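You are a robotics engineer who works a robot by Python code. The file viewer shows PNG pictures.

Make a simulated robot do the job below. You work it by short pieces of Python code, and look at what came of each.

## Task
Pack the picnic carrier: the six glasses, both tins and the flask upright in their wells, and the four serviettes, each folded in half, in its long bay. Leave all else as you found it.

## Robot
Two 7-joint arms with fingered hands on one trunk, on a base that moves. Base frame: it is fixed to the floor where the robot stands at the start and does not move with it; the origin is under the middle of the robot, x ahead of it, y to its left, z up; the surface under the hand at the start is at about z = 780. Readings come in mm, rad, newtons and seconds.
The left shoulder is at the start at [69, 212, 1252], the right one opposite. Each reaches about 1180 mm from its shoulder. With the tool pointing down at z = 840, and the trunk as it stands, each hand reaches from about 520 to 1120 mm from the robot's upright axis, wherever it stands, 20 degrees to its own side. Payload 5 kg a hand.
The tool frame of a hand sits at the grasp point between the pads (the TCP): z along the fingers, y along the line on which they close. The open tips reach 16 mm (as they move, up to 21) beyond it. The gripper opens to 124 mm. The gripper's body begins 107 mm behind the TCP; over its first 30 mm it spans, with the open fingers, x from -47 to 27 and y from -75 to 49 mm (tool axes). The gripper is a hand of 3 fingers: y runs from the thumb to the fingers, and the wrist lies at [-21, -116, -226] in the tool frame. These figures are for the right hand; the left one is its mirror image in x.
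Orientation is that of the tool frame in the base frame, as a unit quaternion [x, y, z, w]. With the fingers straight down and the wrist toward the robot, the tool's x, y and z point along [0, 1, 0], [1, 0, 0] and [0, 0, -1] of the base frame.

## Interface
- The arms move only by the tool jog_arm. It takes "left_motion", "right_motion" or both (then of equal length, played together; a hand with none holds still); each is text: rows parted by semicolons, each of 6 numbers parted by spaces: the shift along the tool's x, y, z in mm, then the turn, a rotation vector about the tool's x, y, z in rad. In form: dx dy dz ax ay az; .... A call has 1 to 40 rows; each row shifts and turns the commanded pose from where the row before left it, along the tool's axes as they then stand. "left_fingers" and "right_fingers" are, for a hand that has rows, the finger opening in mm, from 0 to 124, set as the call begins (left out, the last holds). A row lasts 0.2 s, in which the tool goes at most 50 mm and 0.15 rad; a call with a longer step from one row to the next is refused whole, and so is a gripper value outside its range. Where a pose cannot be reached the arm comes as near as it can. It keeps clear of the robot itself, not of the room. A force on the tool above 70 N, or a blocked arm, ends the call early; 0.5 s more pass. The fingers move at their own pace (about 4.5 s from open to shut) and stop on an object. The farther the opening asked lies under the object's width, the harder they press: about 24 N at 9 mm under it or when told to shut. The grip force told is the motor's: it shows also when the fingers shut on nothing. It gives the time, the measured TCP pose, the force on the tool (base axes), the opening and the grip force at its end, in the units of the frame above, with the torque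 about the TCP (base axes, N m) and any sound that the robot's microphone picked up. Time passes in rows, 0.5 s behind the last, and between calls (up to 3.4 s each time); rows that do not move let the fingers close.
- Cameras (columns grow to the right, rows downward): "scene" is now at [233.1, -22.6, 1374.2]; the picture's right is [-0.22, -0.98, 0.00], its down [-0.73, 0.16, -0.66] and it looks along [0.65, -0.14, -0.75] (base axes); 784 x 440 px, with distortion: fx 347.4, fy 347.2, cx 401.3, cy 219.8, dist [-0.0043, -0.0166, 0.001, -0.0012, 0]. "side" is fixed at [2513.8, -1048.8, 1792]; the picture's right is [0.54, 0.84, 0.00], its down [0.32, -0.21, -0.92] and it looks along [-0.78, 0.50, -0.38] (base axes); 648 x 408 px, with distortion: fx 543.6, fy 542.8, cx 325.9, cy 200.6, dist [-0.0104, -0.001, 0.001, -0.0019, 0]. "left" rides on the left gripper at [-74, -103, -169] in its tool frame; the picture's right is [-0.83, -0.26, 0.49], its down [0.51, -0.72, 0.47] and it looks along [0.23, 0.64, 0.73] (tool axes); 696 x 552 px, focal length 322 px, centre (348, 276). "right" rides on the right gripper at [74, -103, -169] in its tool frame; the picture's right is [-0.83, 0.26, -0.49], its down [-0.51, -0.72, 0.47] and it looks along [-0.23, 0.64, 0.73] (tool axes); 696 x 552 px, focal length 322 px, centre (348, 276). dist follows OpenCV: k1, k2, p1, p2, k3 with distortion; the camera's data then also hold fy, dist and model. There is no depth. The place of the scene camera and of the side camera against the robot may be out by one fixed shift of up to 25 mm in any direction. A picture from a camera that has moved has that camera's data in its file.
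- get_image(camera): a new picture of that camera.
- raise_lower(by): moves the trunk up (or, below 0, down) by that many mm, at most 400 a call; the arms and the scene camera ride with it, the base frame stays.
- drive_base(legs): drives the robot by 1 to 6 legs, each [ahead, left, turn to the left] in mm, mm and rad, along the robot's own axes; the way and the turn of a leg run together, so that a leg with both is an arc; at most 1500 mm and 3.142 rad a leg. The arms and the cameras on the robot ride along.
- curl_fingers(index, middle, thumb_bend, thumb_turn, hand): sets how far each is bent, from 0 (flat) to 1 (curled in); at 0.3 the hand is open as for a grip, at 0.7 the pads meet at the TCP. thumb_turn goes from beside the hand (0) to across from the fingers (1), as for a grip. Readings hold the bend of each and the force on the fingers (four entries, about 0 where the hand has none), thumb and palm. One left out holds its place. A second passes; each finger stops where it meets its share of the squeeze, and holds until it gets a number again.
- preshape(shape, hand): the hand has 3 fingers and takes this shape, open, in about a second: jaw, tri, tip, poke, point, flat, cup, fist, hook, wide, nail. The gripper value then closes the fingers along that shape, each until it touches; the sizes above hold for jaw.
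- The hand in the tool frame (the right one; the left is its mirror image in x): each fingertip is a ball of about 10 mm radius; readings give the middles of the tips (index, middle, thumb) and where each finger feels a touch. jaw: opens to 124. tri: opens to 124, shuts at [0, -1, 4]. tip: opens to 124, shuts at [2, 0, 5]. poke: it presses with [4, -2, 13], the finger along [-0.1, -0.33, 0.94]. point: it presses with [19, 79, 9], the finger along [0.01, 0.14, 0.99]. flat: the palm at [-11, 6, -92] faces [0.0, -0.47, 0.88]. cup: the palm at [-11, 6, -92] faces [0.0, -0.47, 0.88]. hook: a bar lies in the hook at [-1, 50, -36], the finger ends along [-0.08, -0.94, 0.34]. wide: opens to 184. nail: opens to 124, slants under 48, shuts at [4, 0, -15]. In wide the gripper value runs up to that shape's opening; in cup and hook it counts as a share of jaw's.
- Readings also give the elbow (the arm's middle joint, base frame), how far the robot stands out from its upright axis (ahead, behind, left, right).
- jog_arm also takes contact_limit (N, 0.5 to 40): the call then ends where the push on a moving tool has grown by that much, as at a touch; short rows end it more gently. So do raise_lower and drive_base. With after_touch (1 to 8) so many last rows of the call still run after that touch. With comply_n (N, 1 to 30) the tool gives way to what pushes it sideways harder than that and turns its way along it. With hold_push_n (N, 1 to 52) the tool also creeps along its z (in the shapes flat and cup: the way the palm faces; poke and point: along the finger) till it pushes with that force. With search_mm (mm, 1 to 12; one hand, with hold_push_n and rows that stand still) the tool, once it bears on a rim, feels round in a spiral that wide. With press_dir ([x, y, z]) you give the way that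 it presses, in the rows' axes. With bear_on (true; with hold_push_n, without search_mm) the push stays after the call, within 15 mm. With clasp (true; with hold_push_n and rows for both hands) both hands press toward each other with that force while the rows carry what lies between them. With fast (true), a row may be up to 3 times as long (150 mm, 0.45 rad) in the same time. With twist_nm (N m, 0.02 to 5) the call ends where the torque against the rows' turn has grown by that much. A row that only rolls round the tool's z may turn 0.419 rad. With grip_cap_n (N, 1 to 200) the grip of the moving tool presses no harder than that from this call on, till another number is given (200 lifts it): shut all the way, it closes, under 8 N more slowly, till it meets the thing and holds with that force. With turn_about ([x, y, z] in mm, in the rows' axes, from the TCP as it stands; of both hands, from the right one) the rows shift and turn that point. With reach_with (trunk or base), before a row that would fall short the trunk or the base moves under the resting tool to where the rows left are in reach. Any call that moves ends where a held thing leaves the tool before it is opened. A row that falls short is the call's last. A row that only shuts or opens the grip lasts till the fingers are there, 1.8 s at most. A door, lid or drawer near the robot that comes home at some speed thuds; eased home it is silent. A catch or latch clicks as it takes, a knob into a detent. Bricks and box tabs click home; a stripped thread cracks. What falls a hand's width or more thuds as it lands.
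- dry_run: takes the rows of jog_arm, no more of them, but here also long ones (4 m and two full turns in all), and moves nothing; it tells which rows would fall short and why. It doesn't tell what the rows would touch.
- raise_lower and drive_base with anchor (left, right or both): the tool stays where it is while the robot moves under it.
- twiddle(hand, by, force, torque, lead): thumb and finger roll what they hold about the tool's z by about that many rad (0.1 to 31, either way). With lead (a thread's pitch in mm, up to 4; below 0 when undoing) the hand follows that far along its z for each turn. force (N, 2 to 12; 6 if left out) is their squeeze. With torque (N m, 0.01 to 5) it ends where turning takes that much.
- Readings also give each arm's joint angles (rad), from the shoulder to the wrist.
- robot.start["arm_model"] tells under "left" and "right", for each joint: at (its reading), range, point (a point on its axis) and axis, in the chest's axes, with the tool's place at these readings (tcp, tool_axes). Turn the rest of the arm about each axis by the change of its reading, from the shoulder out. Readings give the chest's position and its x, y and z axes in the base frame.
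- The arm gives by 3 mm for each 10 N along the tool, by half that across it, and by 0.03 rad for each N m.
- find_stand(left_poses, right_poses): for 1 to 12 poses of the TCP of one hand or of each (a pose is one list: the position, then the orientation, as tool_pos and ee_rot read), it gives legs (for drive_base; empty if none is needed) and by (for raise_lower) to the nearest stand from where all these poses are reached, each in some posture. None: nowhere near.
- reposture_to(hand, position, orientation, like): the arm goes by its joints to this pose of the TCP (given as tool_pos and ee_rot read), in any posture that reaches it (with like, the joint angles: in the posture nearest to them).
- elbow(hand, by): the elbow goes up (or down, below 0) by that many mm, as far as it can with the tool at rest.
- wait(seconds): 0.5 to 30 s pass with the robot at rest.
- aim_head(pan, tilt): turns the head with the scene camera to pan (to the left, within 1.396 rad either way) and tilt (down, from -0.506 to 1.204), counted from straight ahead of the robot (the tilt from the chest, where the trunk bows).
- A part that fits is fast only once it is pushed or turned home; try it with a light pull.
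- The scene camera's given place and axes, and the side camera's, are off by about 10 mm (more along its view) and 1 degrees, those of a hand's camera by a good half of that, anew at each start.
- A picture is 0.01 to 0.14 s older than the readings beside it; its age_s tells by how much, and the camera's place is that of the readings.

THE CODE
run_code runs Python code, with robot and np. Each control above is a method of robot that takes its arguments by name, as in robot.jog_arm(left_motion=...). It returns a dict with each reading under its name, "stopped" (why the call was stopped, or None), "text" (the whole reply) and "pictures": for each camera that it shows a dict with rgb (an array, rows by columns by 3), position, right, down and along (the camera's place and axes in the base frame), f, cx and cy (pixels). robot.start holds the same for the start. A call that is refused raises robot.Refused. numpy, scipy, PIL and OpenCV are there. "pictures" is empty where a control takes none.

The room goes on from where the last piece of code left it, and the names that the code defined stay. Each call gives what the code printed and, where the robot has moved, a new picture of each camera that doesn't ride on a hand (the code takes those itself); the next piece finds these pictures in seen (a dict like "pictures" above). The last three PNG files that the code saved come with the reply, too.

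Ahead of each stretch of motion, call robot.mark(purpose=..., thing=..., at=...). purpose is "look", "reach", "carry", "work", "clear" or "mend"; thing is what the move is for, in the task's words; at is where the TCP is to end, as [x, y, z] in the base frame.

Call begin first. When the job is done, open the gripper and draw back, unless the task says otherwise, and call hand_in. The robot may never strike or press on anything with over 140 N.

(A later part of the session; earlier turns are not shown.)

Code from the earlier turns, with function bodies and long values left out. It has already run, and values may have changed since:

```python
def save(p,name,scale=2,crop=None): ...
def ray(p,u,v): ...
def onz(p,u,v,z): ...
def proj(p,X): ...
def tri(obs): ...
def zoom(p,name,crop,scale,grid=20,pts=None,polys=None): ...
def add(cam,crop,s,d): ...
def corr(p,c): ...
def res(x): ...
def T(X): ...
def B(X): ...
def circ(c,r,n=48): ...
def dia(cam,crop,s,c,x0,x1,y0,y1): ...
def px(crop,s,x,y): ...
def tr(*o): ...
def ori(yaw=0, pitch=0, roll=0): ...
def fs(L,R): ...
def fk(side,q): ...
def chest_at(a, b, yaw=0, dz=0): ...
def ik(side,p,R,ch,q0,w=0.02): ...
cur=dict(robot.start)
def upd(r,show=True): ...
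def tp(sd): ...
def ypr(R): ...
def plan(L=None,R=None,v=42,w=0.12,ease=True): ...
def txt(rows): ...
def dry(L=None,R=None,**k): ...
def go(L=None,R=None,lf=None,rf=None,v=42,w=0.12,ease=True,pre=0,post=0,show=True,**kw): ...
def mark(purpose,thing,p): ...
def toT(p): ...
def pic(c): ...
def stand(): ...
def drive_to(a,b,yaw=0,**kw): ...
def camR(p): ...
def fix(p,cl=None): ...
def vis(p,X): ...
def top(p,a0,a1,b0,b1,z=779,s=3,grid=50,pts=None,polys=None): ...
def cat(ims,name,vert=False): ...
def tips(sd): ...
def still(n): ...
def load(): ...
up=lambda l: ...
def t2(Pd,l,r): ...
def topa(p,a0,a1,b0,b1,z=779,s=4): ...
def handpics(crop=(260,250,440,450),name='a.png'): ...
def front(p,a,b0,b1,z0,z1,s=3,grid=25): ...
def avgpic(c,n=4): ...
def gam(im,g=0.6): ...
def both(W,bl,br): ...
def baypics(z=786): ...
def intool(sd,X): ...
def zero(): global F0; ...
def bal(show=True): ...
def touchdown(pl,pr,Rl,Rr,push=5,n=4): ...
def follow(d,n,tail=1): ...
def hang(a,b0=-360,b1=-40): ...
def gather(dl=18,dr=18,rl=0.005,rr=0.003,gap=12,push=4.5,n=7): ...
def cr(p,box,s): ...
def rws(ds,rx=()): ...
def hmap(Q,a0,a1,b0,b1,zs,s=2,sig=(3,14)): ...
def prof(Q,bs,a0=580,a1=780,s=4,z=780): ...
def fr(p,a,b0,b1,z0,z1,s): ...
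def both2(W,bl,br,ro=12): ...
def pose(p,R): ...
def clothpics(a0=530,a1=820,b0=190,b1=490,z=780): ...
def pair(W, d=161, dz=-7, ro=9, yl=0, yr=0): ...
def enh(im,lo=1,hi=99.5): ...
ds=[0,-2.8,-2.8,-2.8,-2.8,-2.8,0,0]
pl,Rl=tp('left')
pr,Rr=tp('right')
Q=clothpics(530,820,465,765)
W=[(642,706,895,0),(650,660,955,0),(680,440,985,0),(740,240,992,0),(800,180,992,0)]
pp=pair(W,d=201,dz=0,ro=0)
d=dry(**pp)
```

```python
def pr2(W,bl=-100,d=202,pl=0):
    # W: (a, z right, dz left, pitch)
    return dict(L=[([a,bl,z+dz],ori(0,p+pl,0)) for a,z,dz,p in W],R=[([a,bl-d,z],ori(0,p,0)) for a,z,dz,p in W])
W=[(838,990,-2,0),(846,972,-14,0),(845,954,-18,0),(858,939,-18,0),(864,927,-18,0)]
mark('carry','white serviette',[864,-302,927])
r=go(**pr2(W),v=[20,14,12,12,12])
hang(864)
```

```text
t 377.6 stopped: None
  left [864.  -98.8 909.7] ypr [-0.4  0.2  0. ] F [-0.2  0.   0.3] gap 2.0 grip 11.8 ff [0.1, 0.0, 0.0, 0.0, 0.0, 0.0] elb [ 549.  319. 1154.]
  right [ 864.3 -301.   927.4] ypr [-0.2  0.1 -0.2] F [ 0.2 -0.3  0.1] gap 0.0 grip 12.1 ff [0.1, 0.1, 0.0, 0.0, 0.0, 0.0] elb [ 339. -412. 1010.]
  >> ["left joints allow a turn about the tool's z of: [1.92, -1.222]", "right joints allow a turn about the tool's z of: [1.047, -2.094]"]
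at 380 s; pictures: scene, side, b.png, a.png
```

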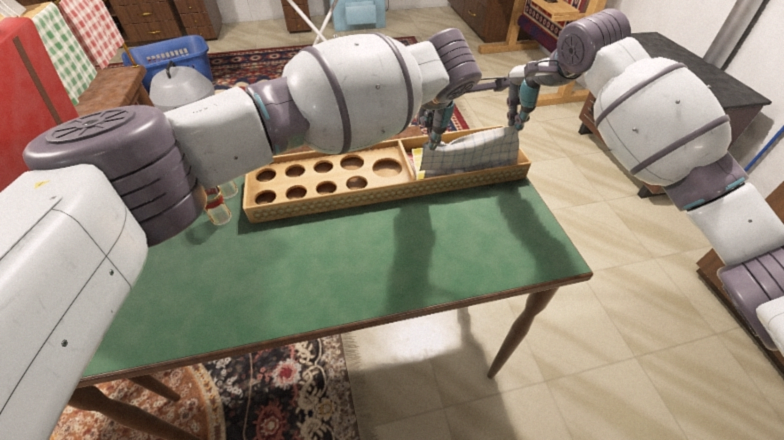

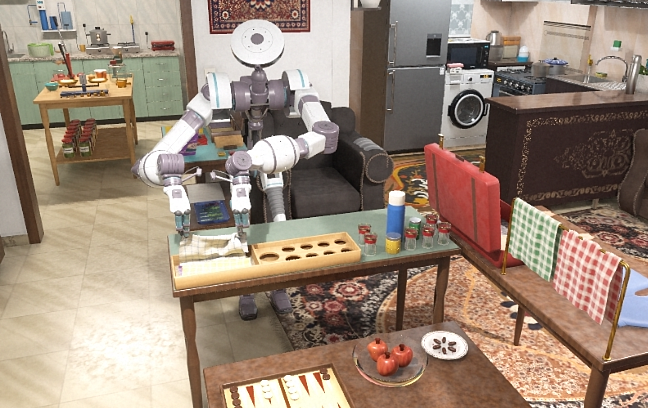

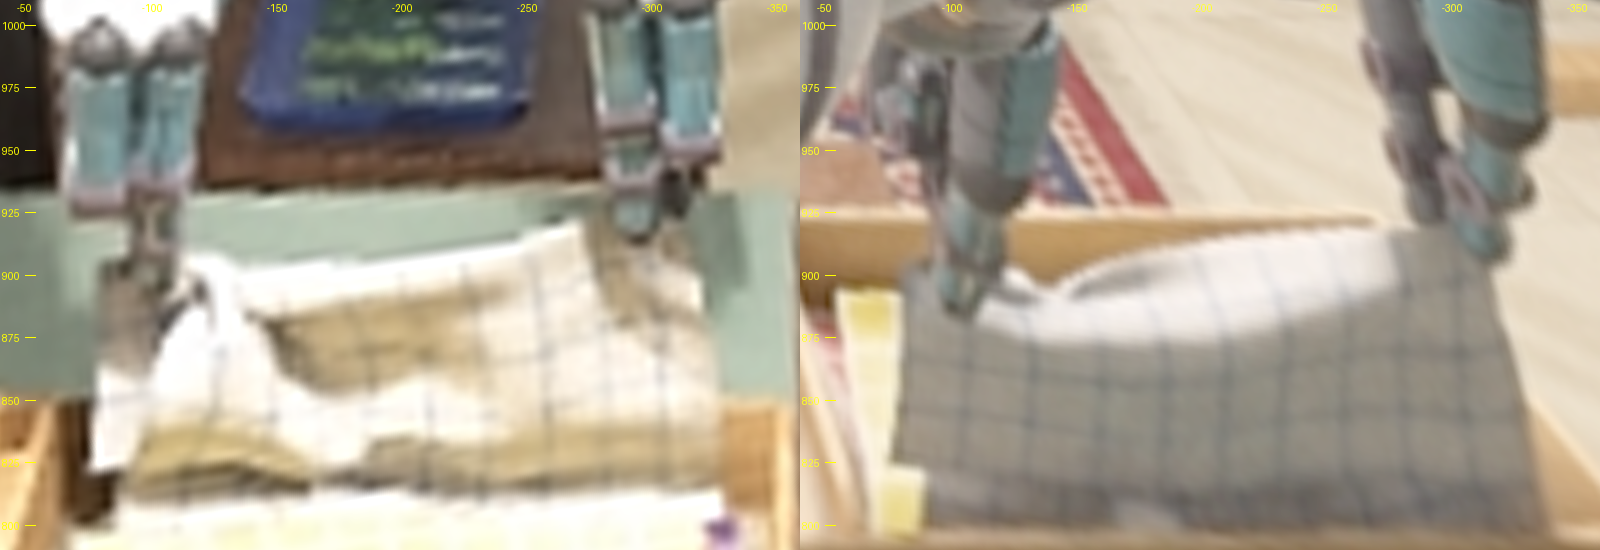

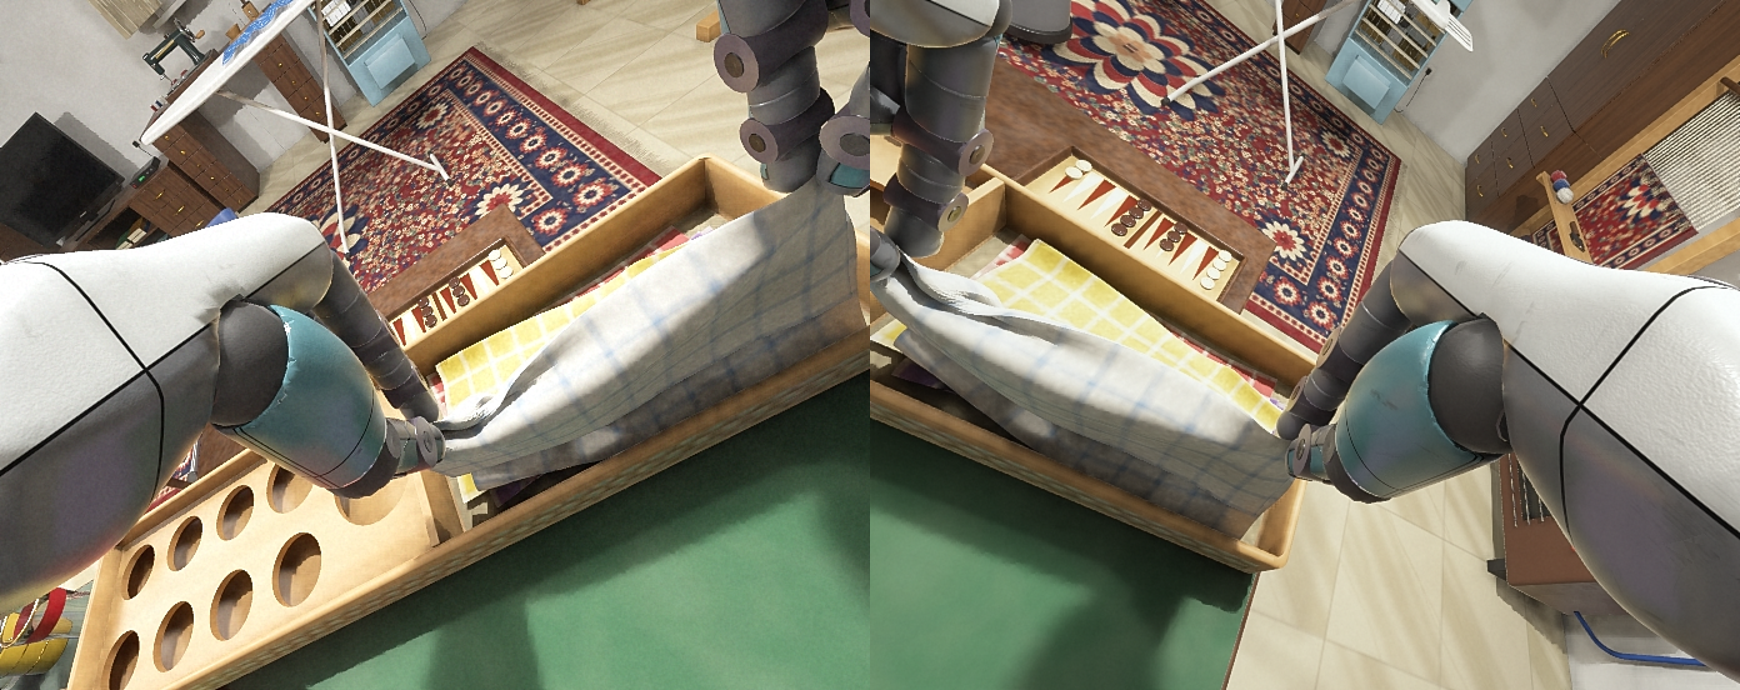

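```python
Q={c:avgpic(c,2) for c in ['left','right']}
cat([gam(top(fix(Q[c]),810,930,-360,-50,z=805,s=5,grid=25)) for c in ['left','right']],'a.png',vert=True)
```

```text
at 384 s; pictures: a.png
```

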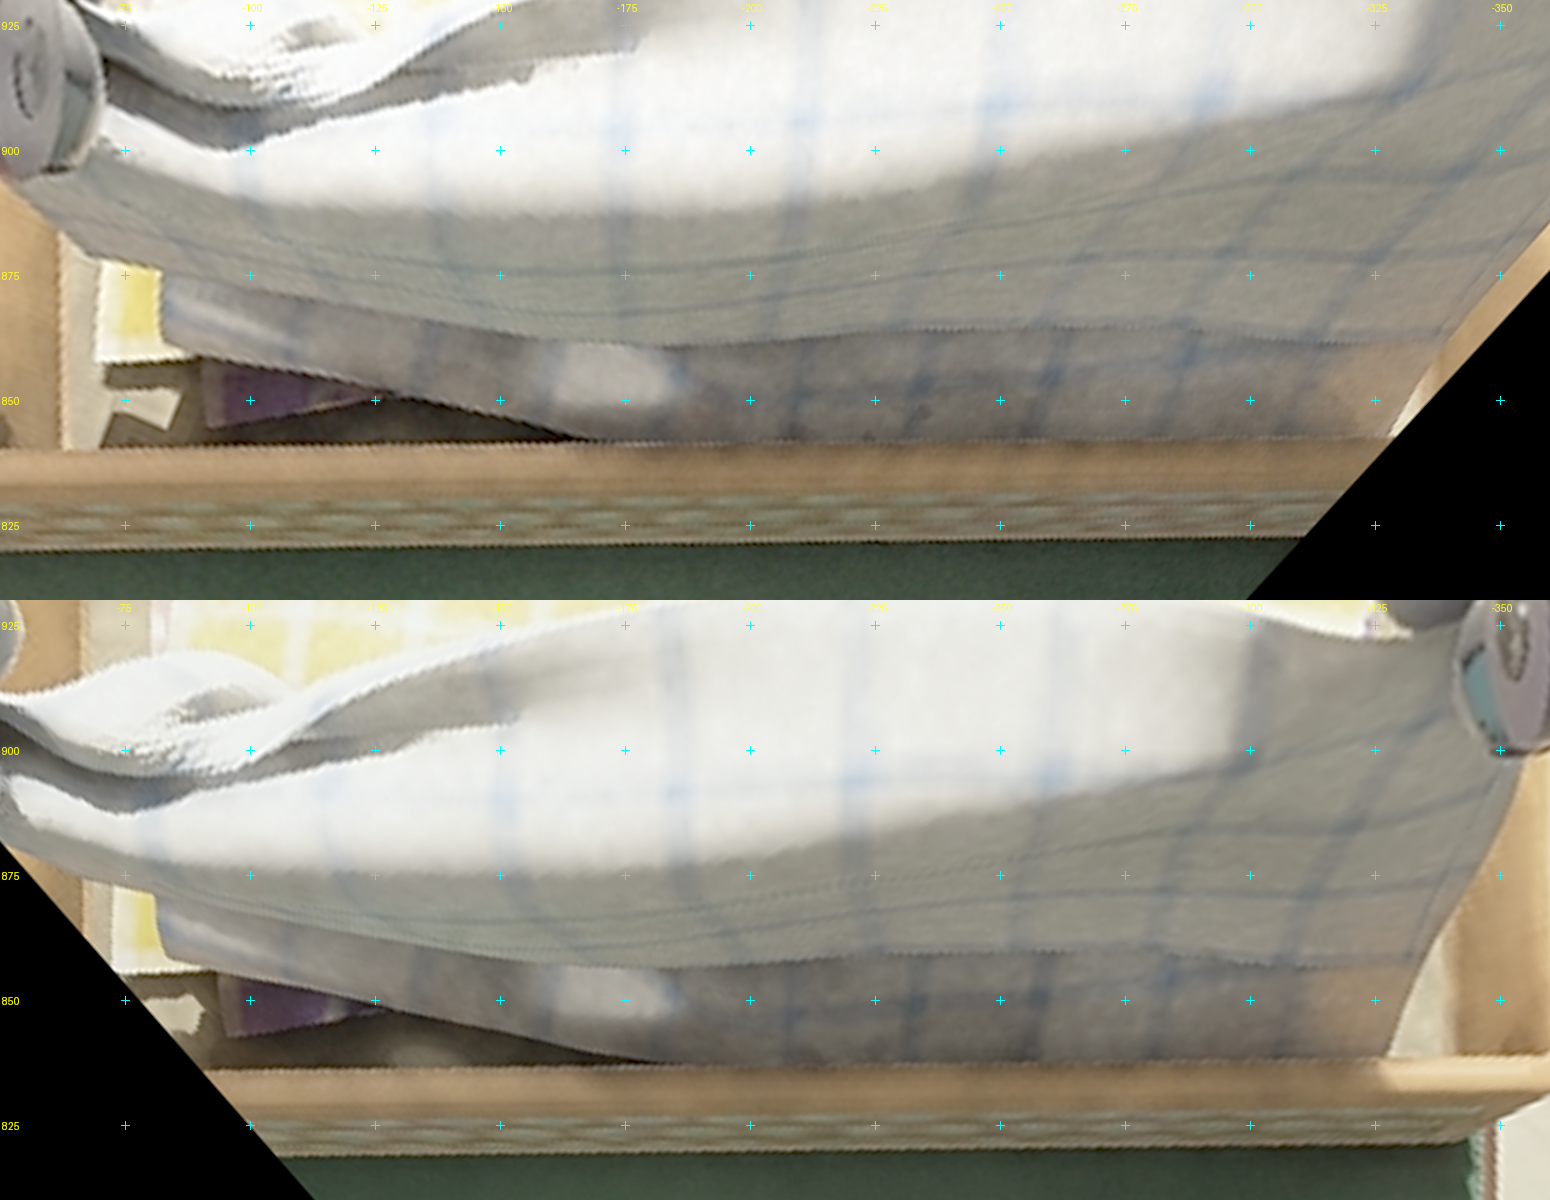

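```python
Rw=[([a,-301,z],ori(0,p,0)) for a,z,p in [(852,920,0),(850,910,0),(872,885,-1),(898,860,-4),(919,843,-7),(933,832,-10)]]
Lw=[([a,-99,z],ori(0,p,0)) for a,z,p in [(860,902,0),(860,892,0),(882,868,-1),(908,846,-3),(929,831,-5),(942,822,-6)]]
mark('carry','white serviette',[933,-301,832])
r=go(L=Lw,R=Rw,v=15)
Q=baypics(803)
```

```text
t 387.5 stopped: None
  left [941.8 -98.3 821.7] ypr [ 0.3 -5.9  0. ] F [-0.1 -0.   0.2] gap 2.0 grip 12.3 ff [0.1, 0.1, 0.0, 0.0, 0.1, 0.1] elb [ 530.  221. 1126.]
  right [ 932.6 -301.3  832. ] ypr [  0.3 -10.    0.2] F [0.3 0.2 0. ] gap 0.0 grip 11.6 ff [0.1, 0.1, 0.1, 0.0, 0.1, 0.0] elb [ 418. -339. 1020.]
  >> ["left joints allow a turn about the tool's z of: [0.873, -0.349]", "right joints allow a turn about the tool's z of: [1.047, -0.873]"]
at 388 s; pictures: scene, side, a.png, b.png, c.png
```

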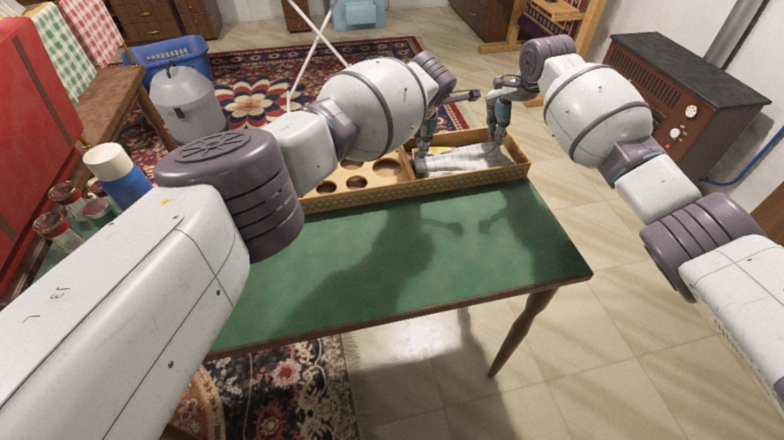

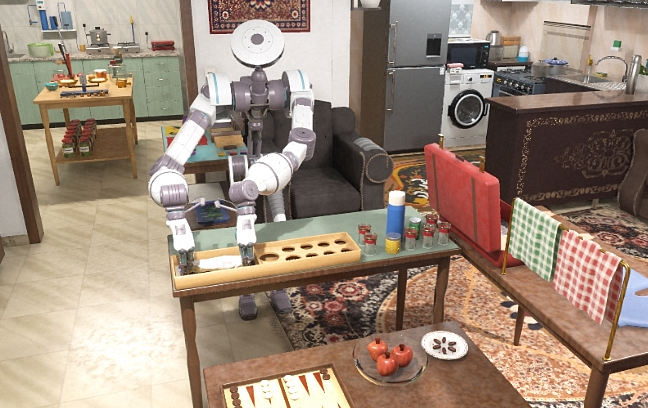

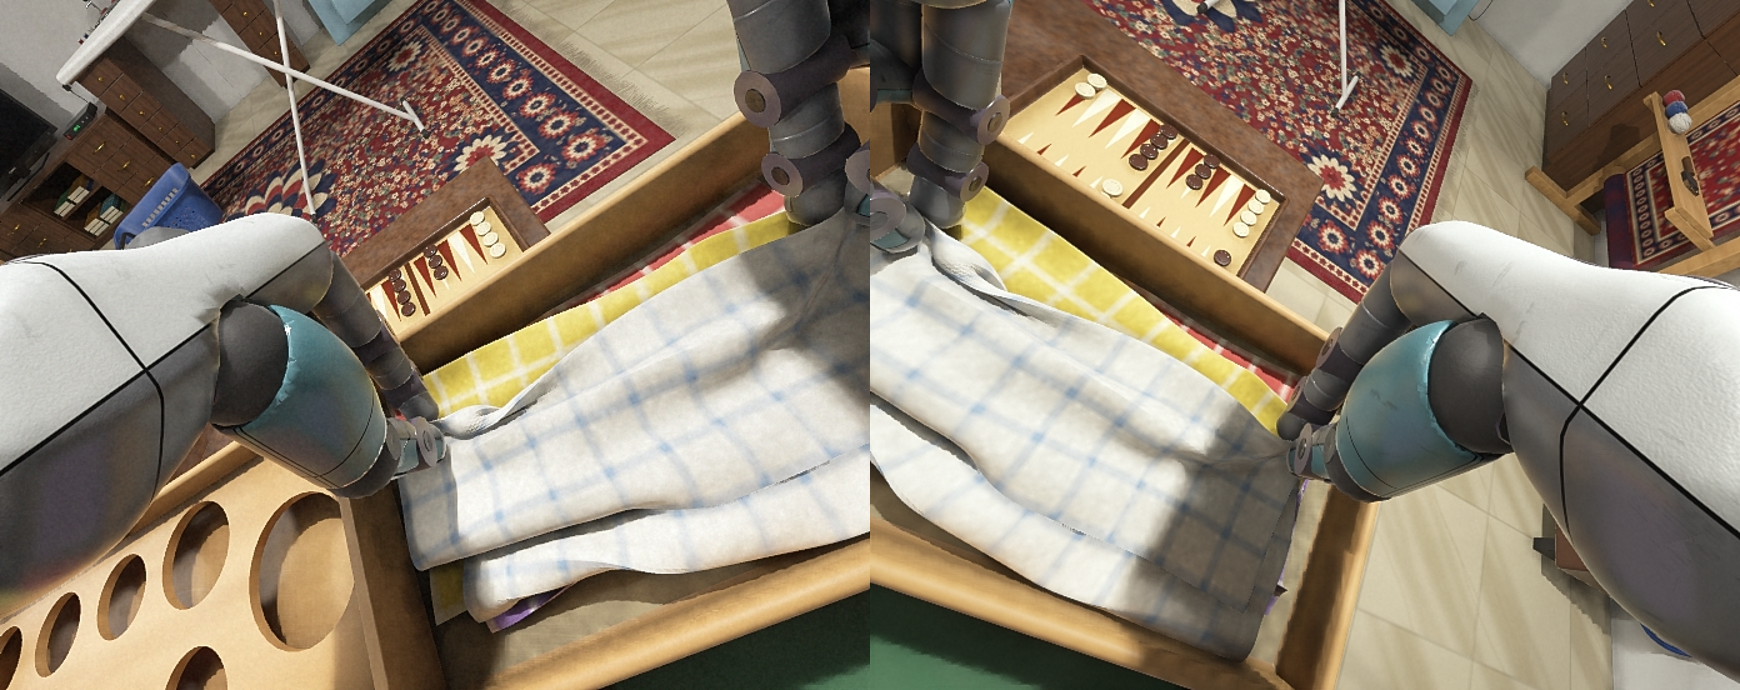

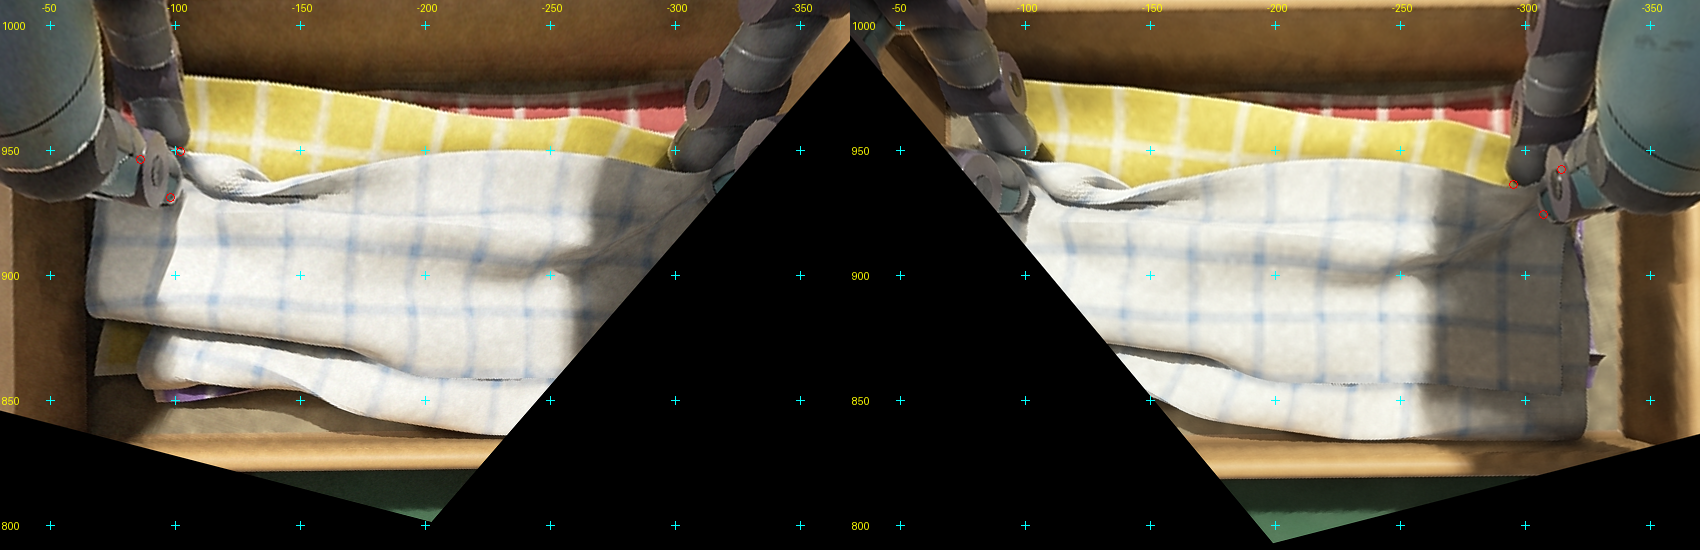

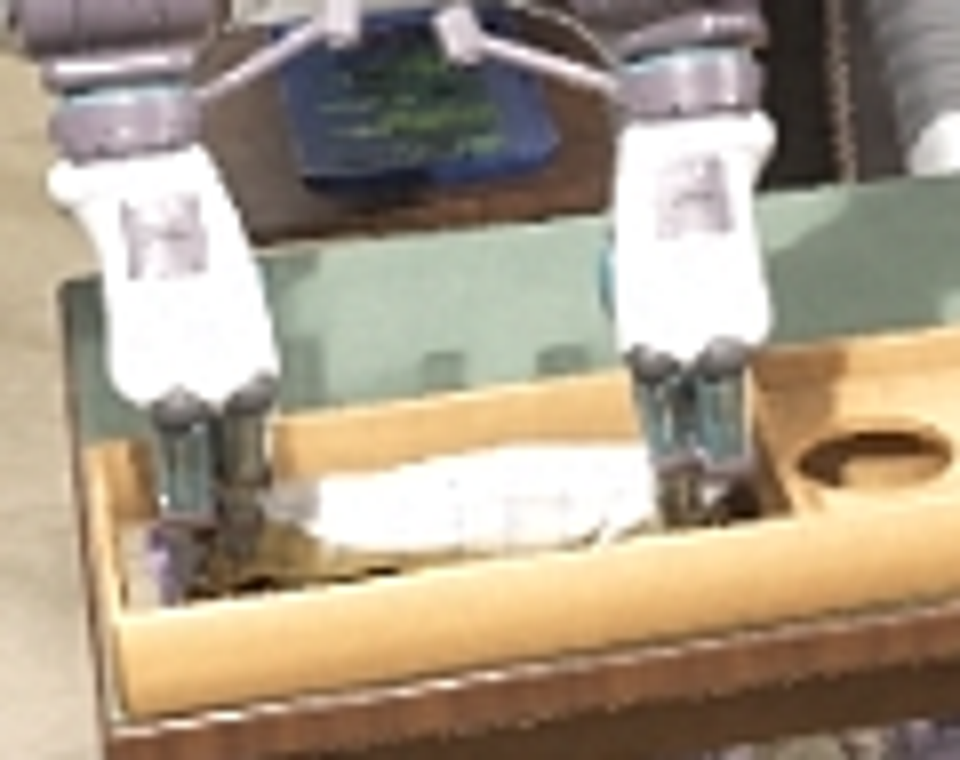

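```python
W=[(915,880,-14,-4),(870,955,-16,0),(838,995,-12,0),(806,988,-14,0),(806,957,-18,0),(860,938,-18,0),(912,925,-18,0),(942,921,-18,0)]
mark('mend','white serviette',[942,-301,921])
r=go(**pr2(W,bl=-98.5,d=203),v=[26,32,28,18,16,20,20,14])
Q=handpics(crop=None)
cat([gam(top(fix(Q[c]),810,980,-360,-50,z=808,s=4,grid=25)) for c in ['left','right']],'b.png',vert=True)
s6=pic('side'); zoom(s6,'c.png',(160,200,280,295),8,grid=0)
```

```text
t 392.5 stopped: None
  left [942.5 -97.6 903.7] ypr [ 0.3 -0.4 -0.1] F [-0.4 -0.   0.8] gap 2.0 grip 11.9 ff [0.1, 0.0, 0.1, 0.0, 0.0, 0.0] elb [ 546.  263. 1160.]
  right [ 942.2 -301.2  920.9] ypr [-0.3 -0.2 -0. ] F [ 0.4 -0.3  0. ] gap 0.0 grip 11.7 ff [0.1, 0.0, 0.1, 0.0, 0.1, 0.1] elb [ 403. -364. 1028.]
  >> ["left joints allow a turn about the tool's z of: [1.222, -0.698]", "right joints allow a turn about the tool's z of: [1.047, -1.222]"]
at 395 s; pictures: scene, side, a.png, b.png, c.png
```

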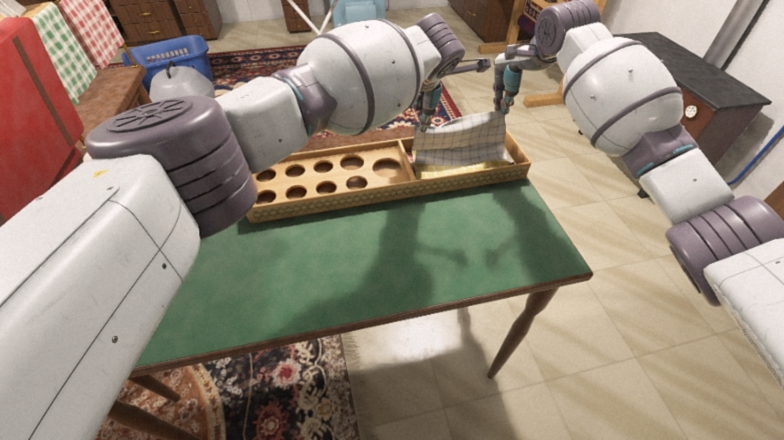

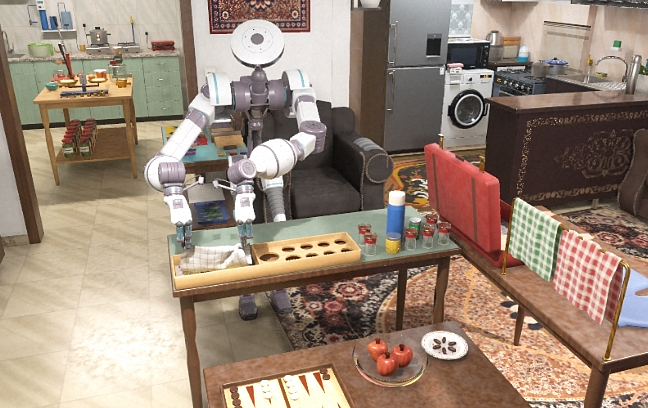

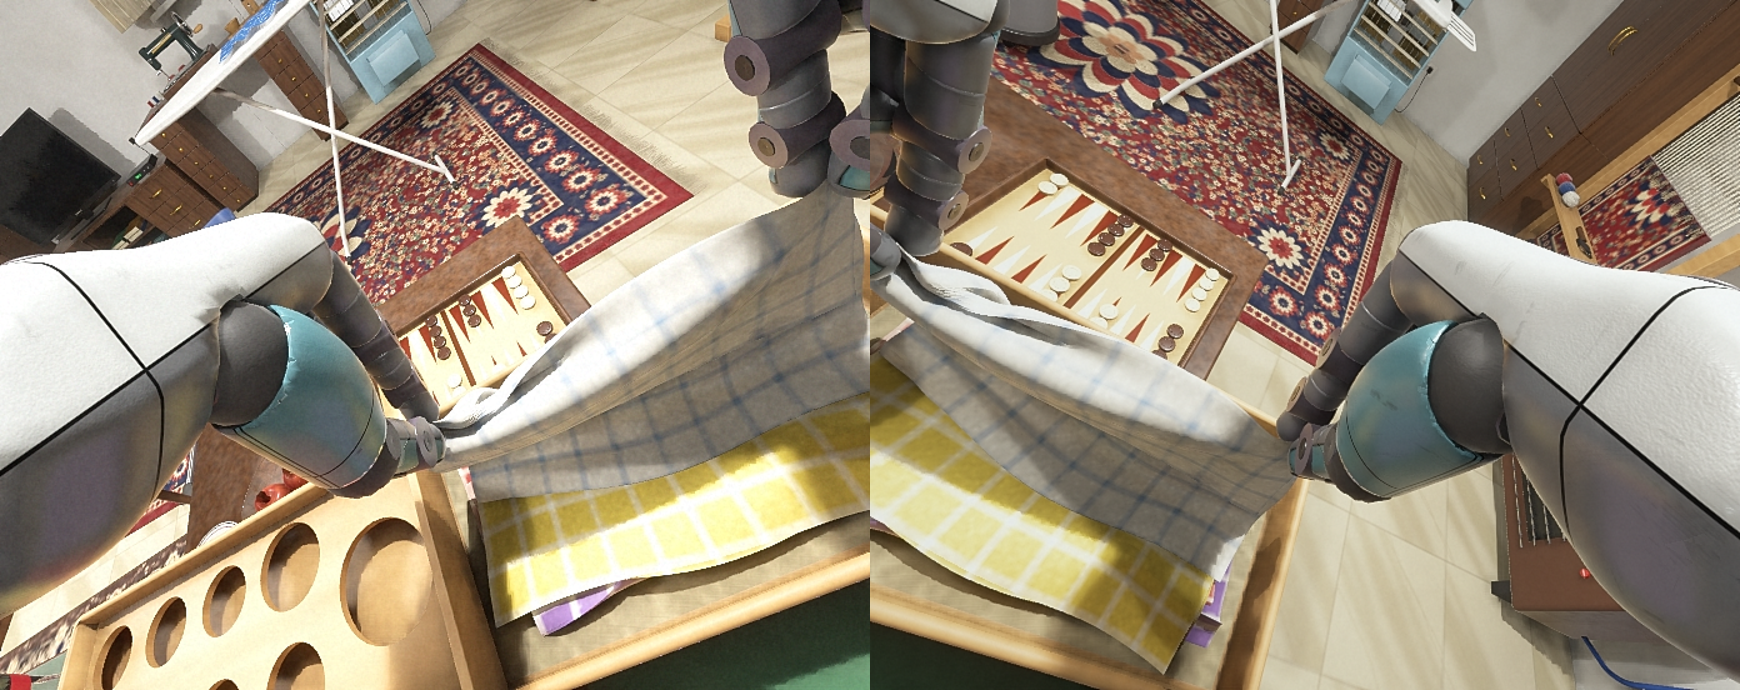

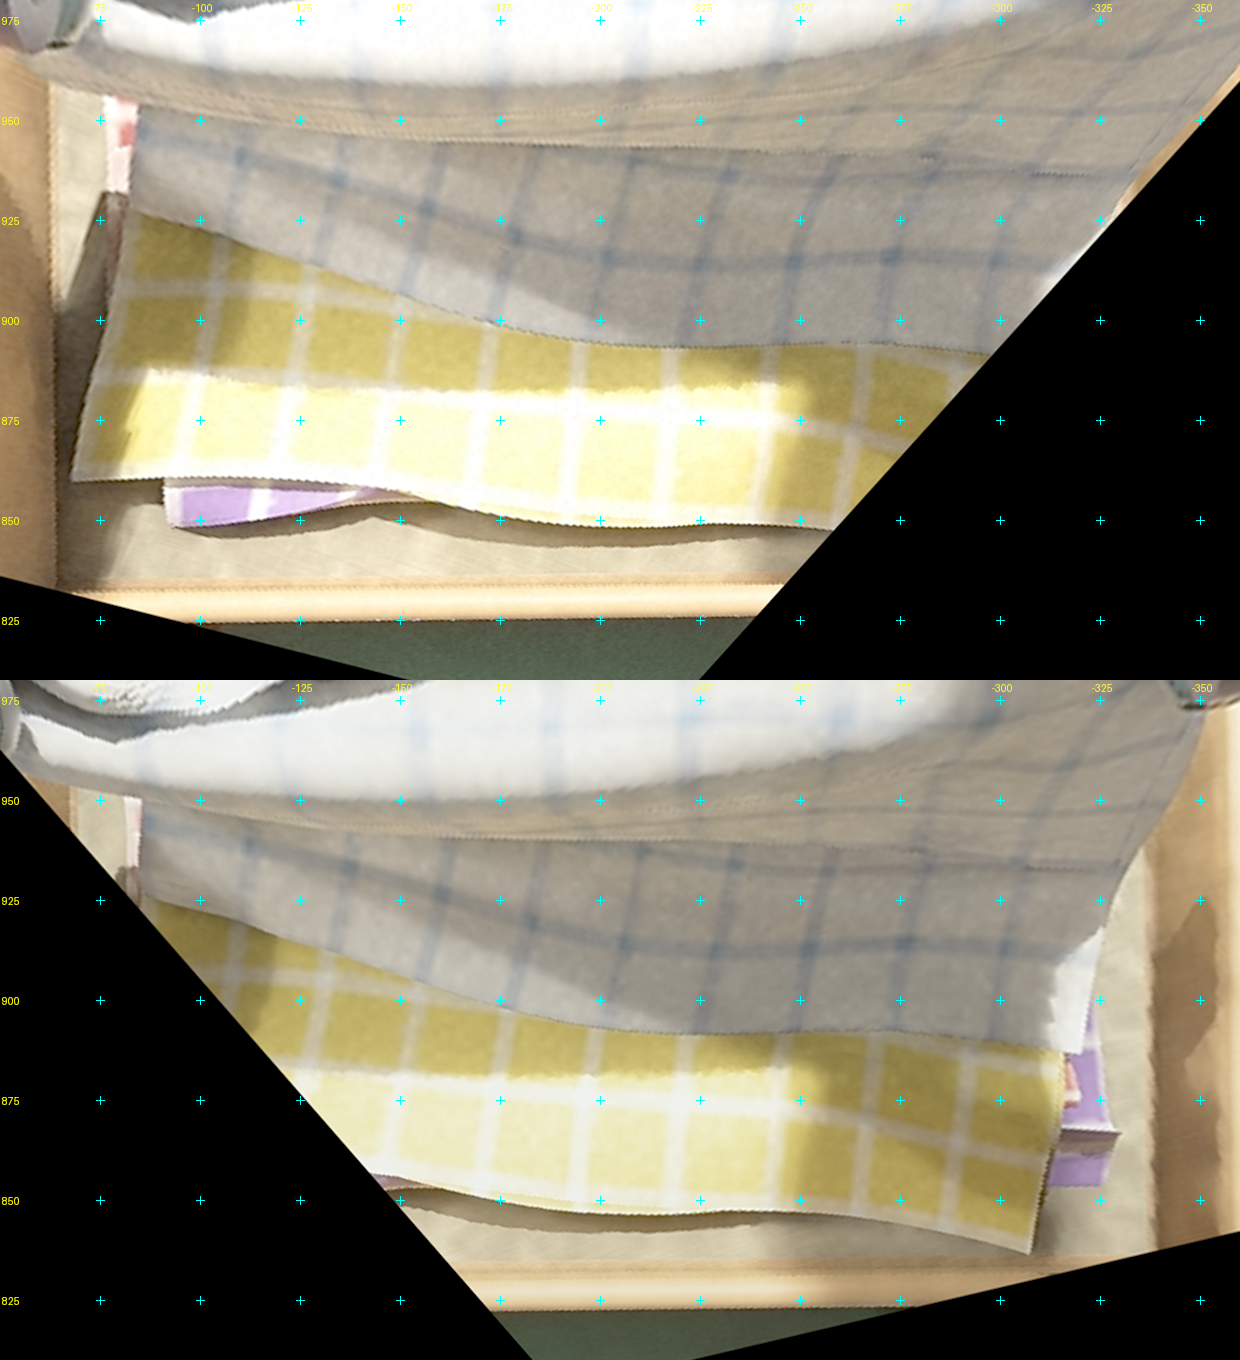

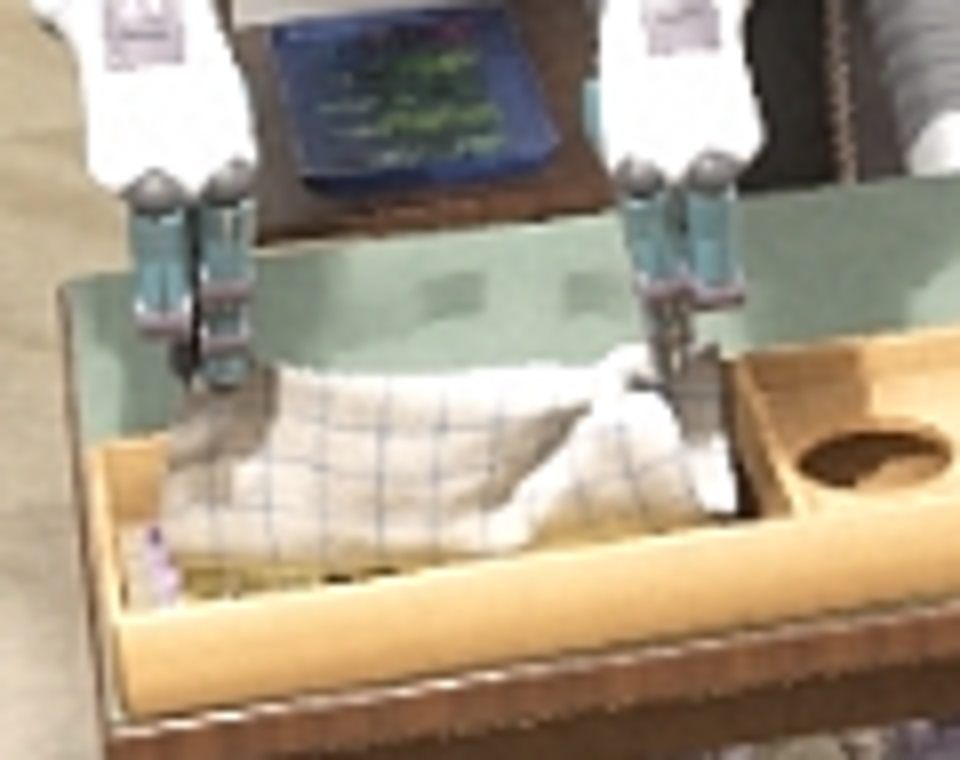

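```python
Rw=[([a,-301.5,z],ori()) for a,z in [(925,965),(855,991),(815,988),(808,958),(850,938),(888,926)]]
Lw=[([a,-98.5,z],ori()) for a,z in [(925,947),(855,970),(815,966),(808,932),(845,911),(874,899)]]
mark('mend','white serviette',[888,-301,926])
r=go(L=Lw,R=Rw,v=[24,32,22,16,16,13])
def hems(z=808):
    Q=handpics(crop=None)
    cat([gam(top(fix(Q[c]),810,980,-360,-50,z=z,s=4,grid=25)) for c in ['left','right']],'b.png',vert=True)
    s6=pic('side'); zoom(s6,'c.png',(160,200,280,295),8,grid=0); return Q
Q=hems()
```

```text
t 399.0 stopped: None
  left [873.5 -99.2 898.3] ypr [-0.3 -0.1 -0.2] F [-0.3  0.1  0. ] gap 2.0 grip 11.7 ff [0.0, 0.1, 0.0, 0.1, 0.0, 0.0] elb [ 549.  314. 1150.]
  right [ 887.7 -302.   925.4] ypr [ 0.3 -0.1  0.1] F [-0.  -0.2  0.1] gap 0.0 grip 12.4 ff [0.0, 0.0, 0.0, 0.1, 0.0, 0.0] elb [ 359. -399. 1012.]
  >> ["left joints allow a turn about the tool's z of: [1.745, -0.698]", "right joints allow a turn about the tool's z of: [1.047, -1.745]"]
at 402 s; pictures: scene, side, a.png, b.png, c.png
```

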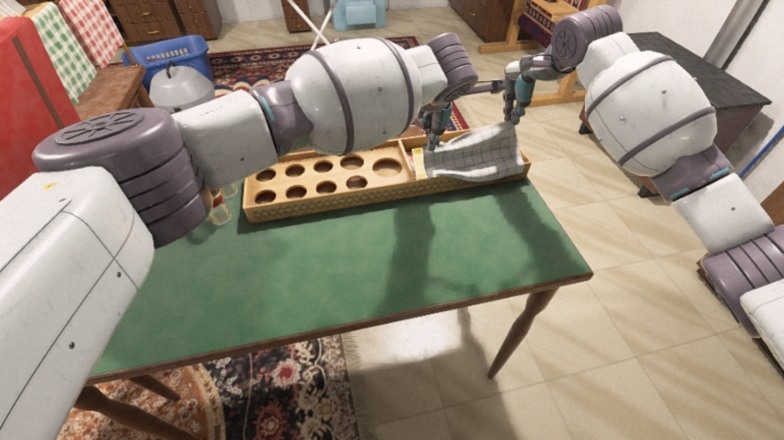

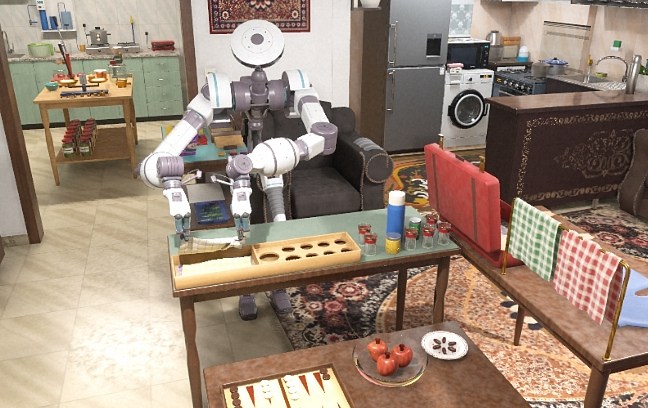

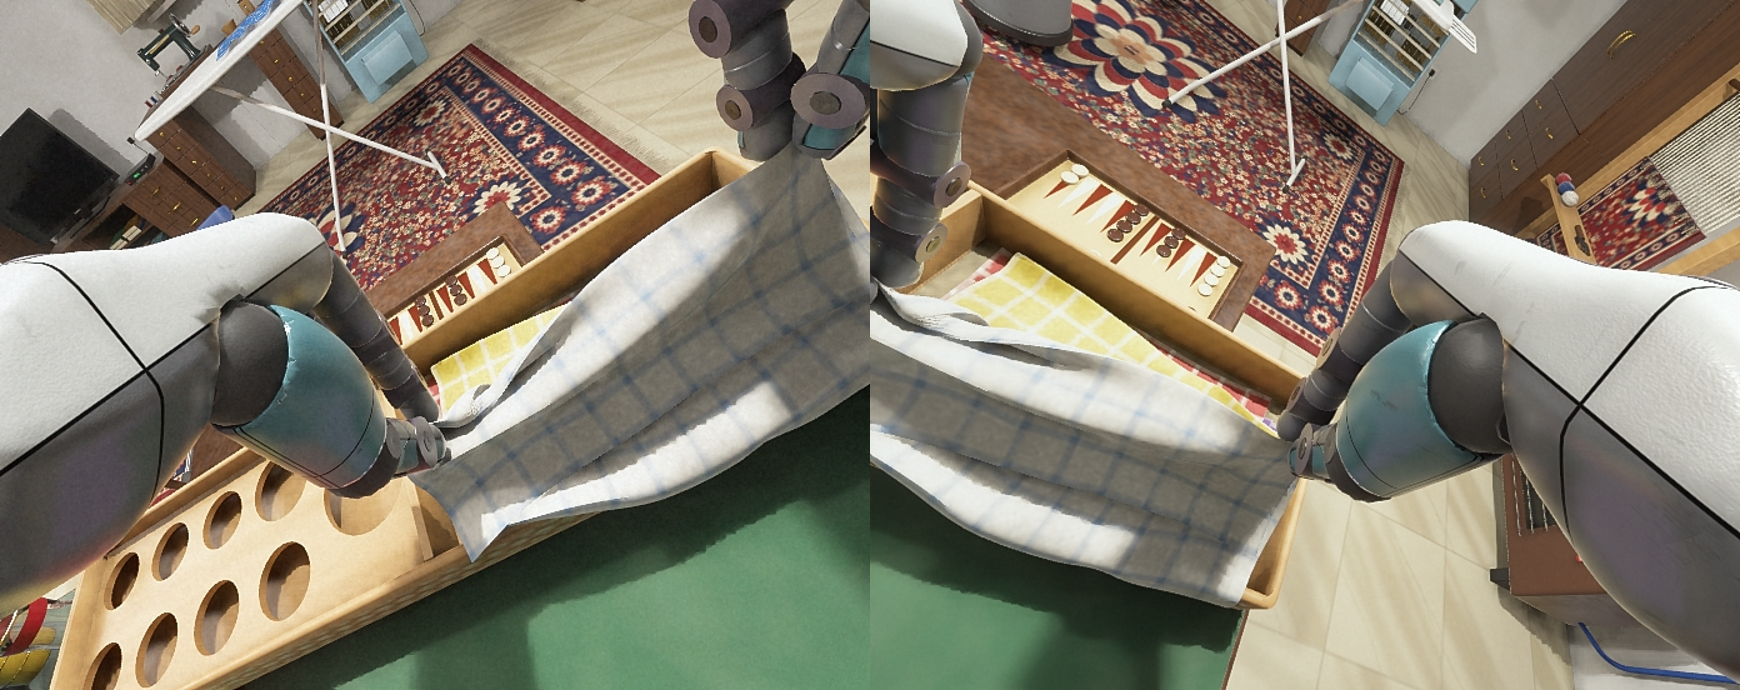

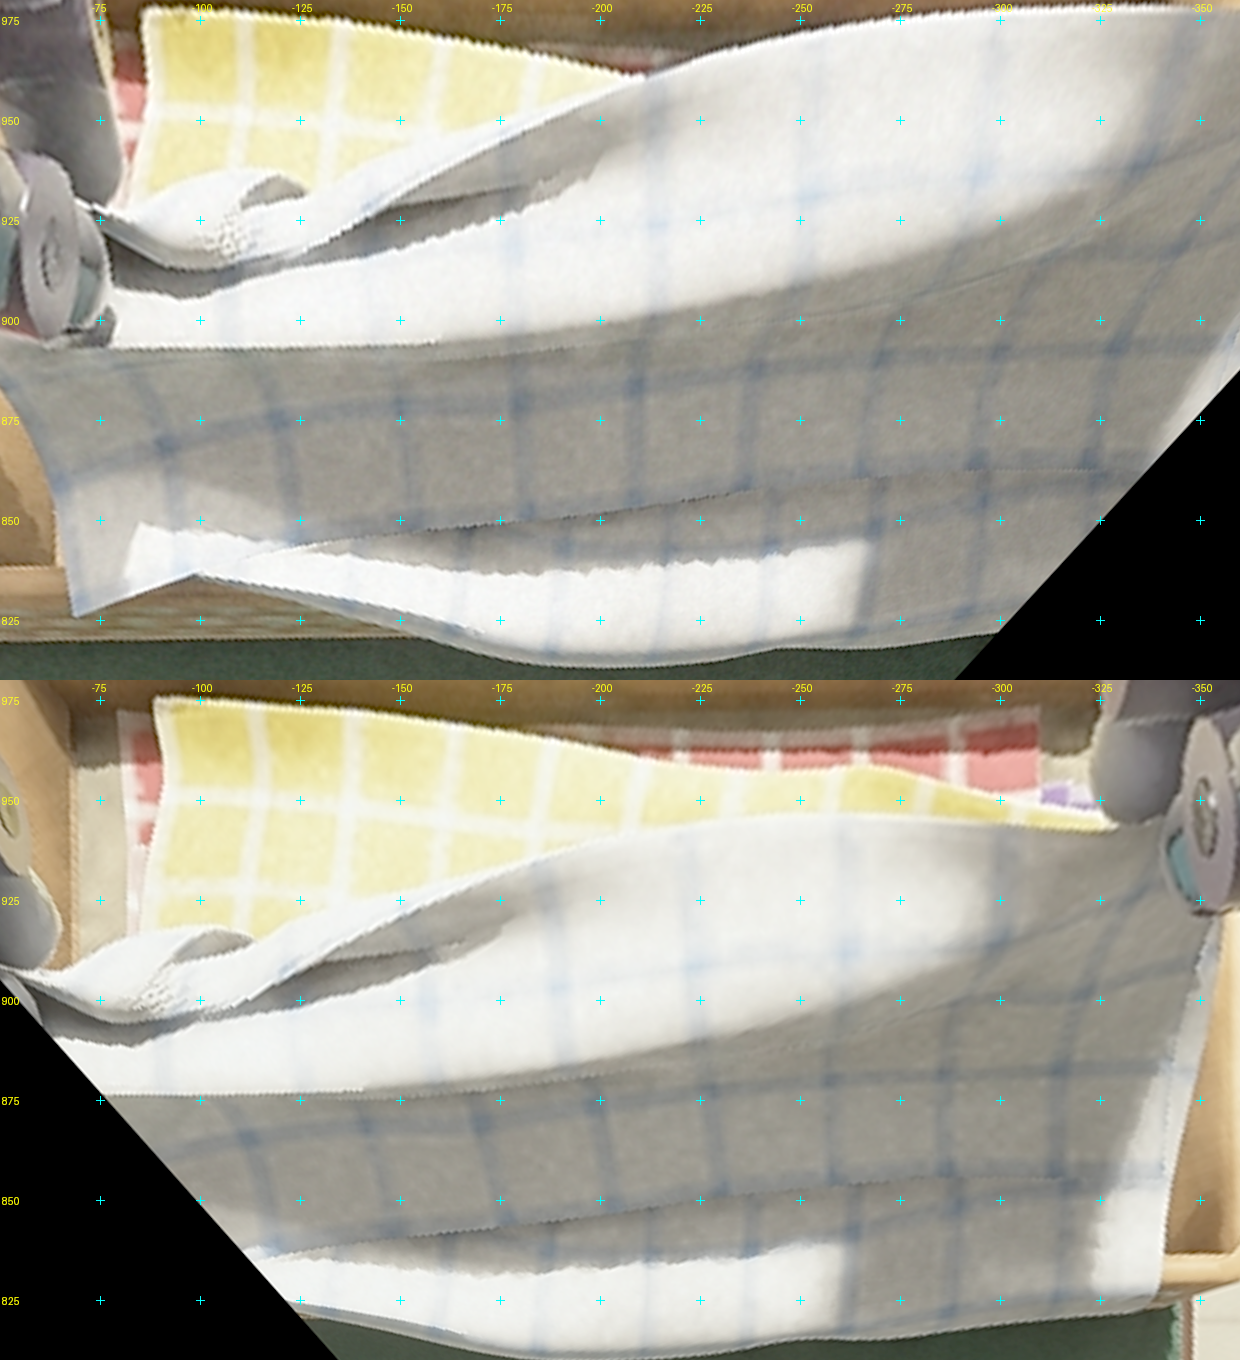

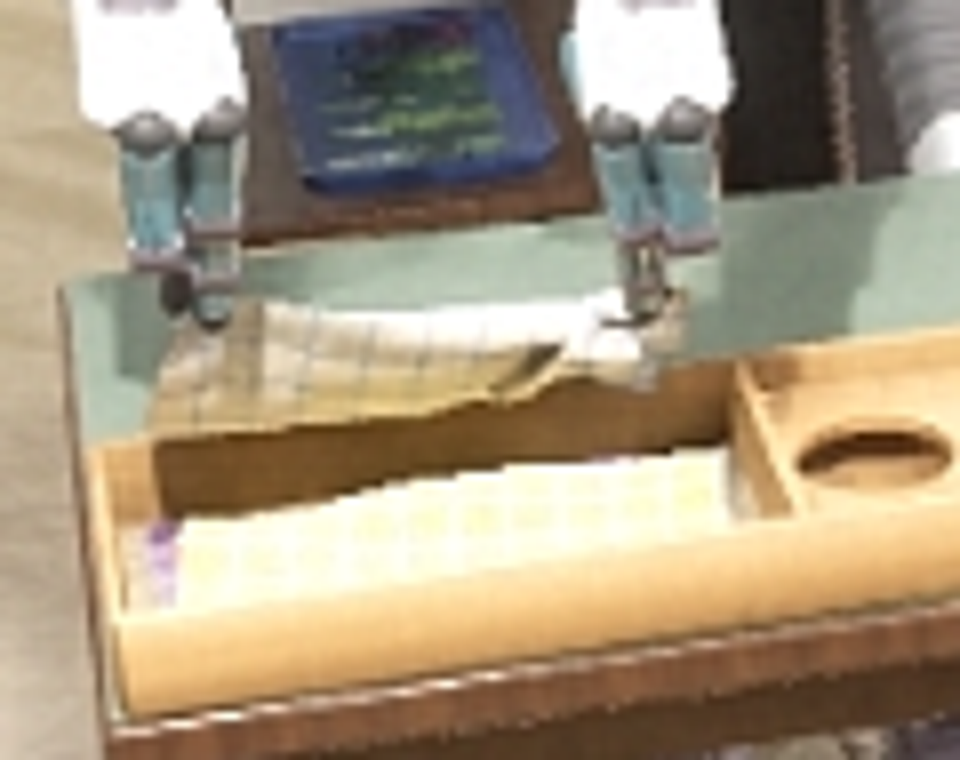

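```python
mark('carry','white serviette',[904,-301,921])
r=go(L=[([893,-98.5,893],ori())],R=[([904,-301.5,921],ori())],v=5)
Q=hems()
```

```text
t 403.7 stopped: None
  left [893.9 -97.7 892.9] ypr [0.1 0.4 0.1] F [ 0.1 -0.2  0.2] gap 2.0 grip 12.5 ff [0.1, 0.0, 0.0, 0.1, 0.0, 0.0] elb [ 548.  301. 1149.]
  right [ 904.8 -301.2  920.7] ypr [-0.3  0.4 -0.2] F [ 0.3 -0.   0.3] gap 0.0 grip 11.5 ff [0.0, 0.0, 0.0, 0.0, 0.1, 0.0] elb [ 369. -389. 1013.]
  >> ["left joints allow a turn about the tool's z of: [1.745, -0.698]", "right joints allow a turn about the tool's z of: [1.047, -1.571]"]
at 406 s; pictures: scene, side, a.png, b.png, c.png
```

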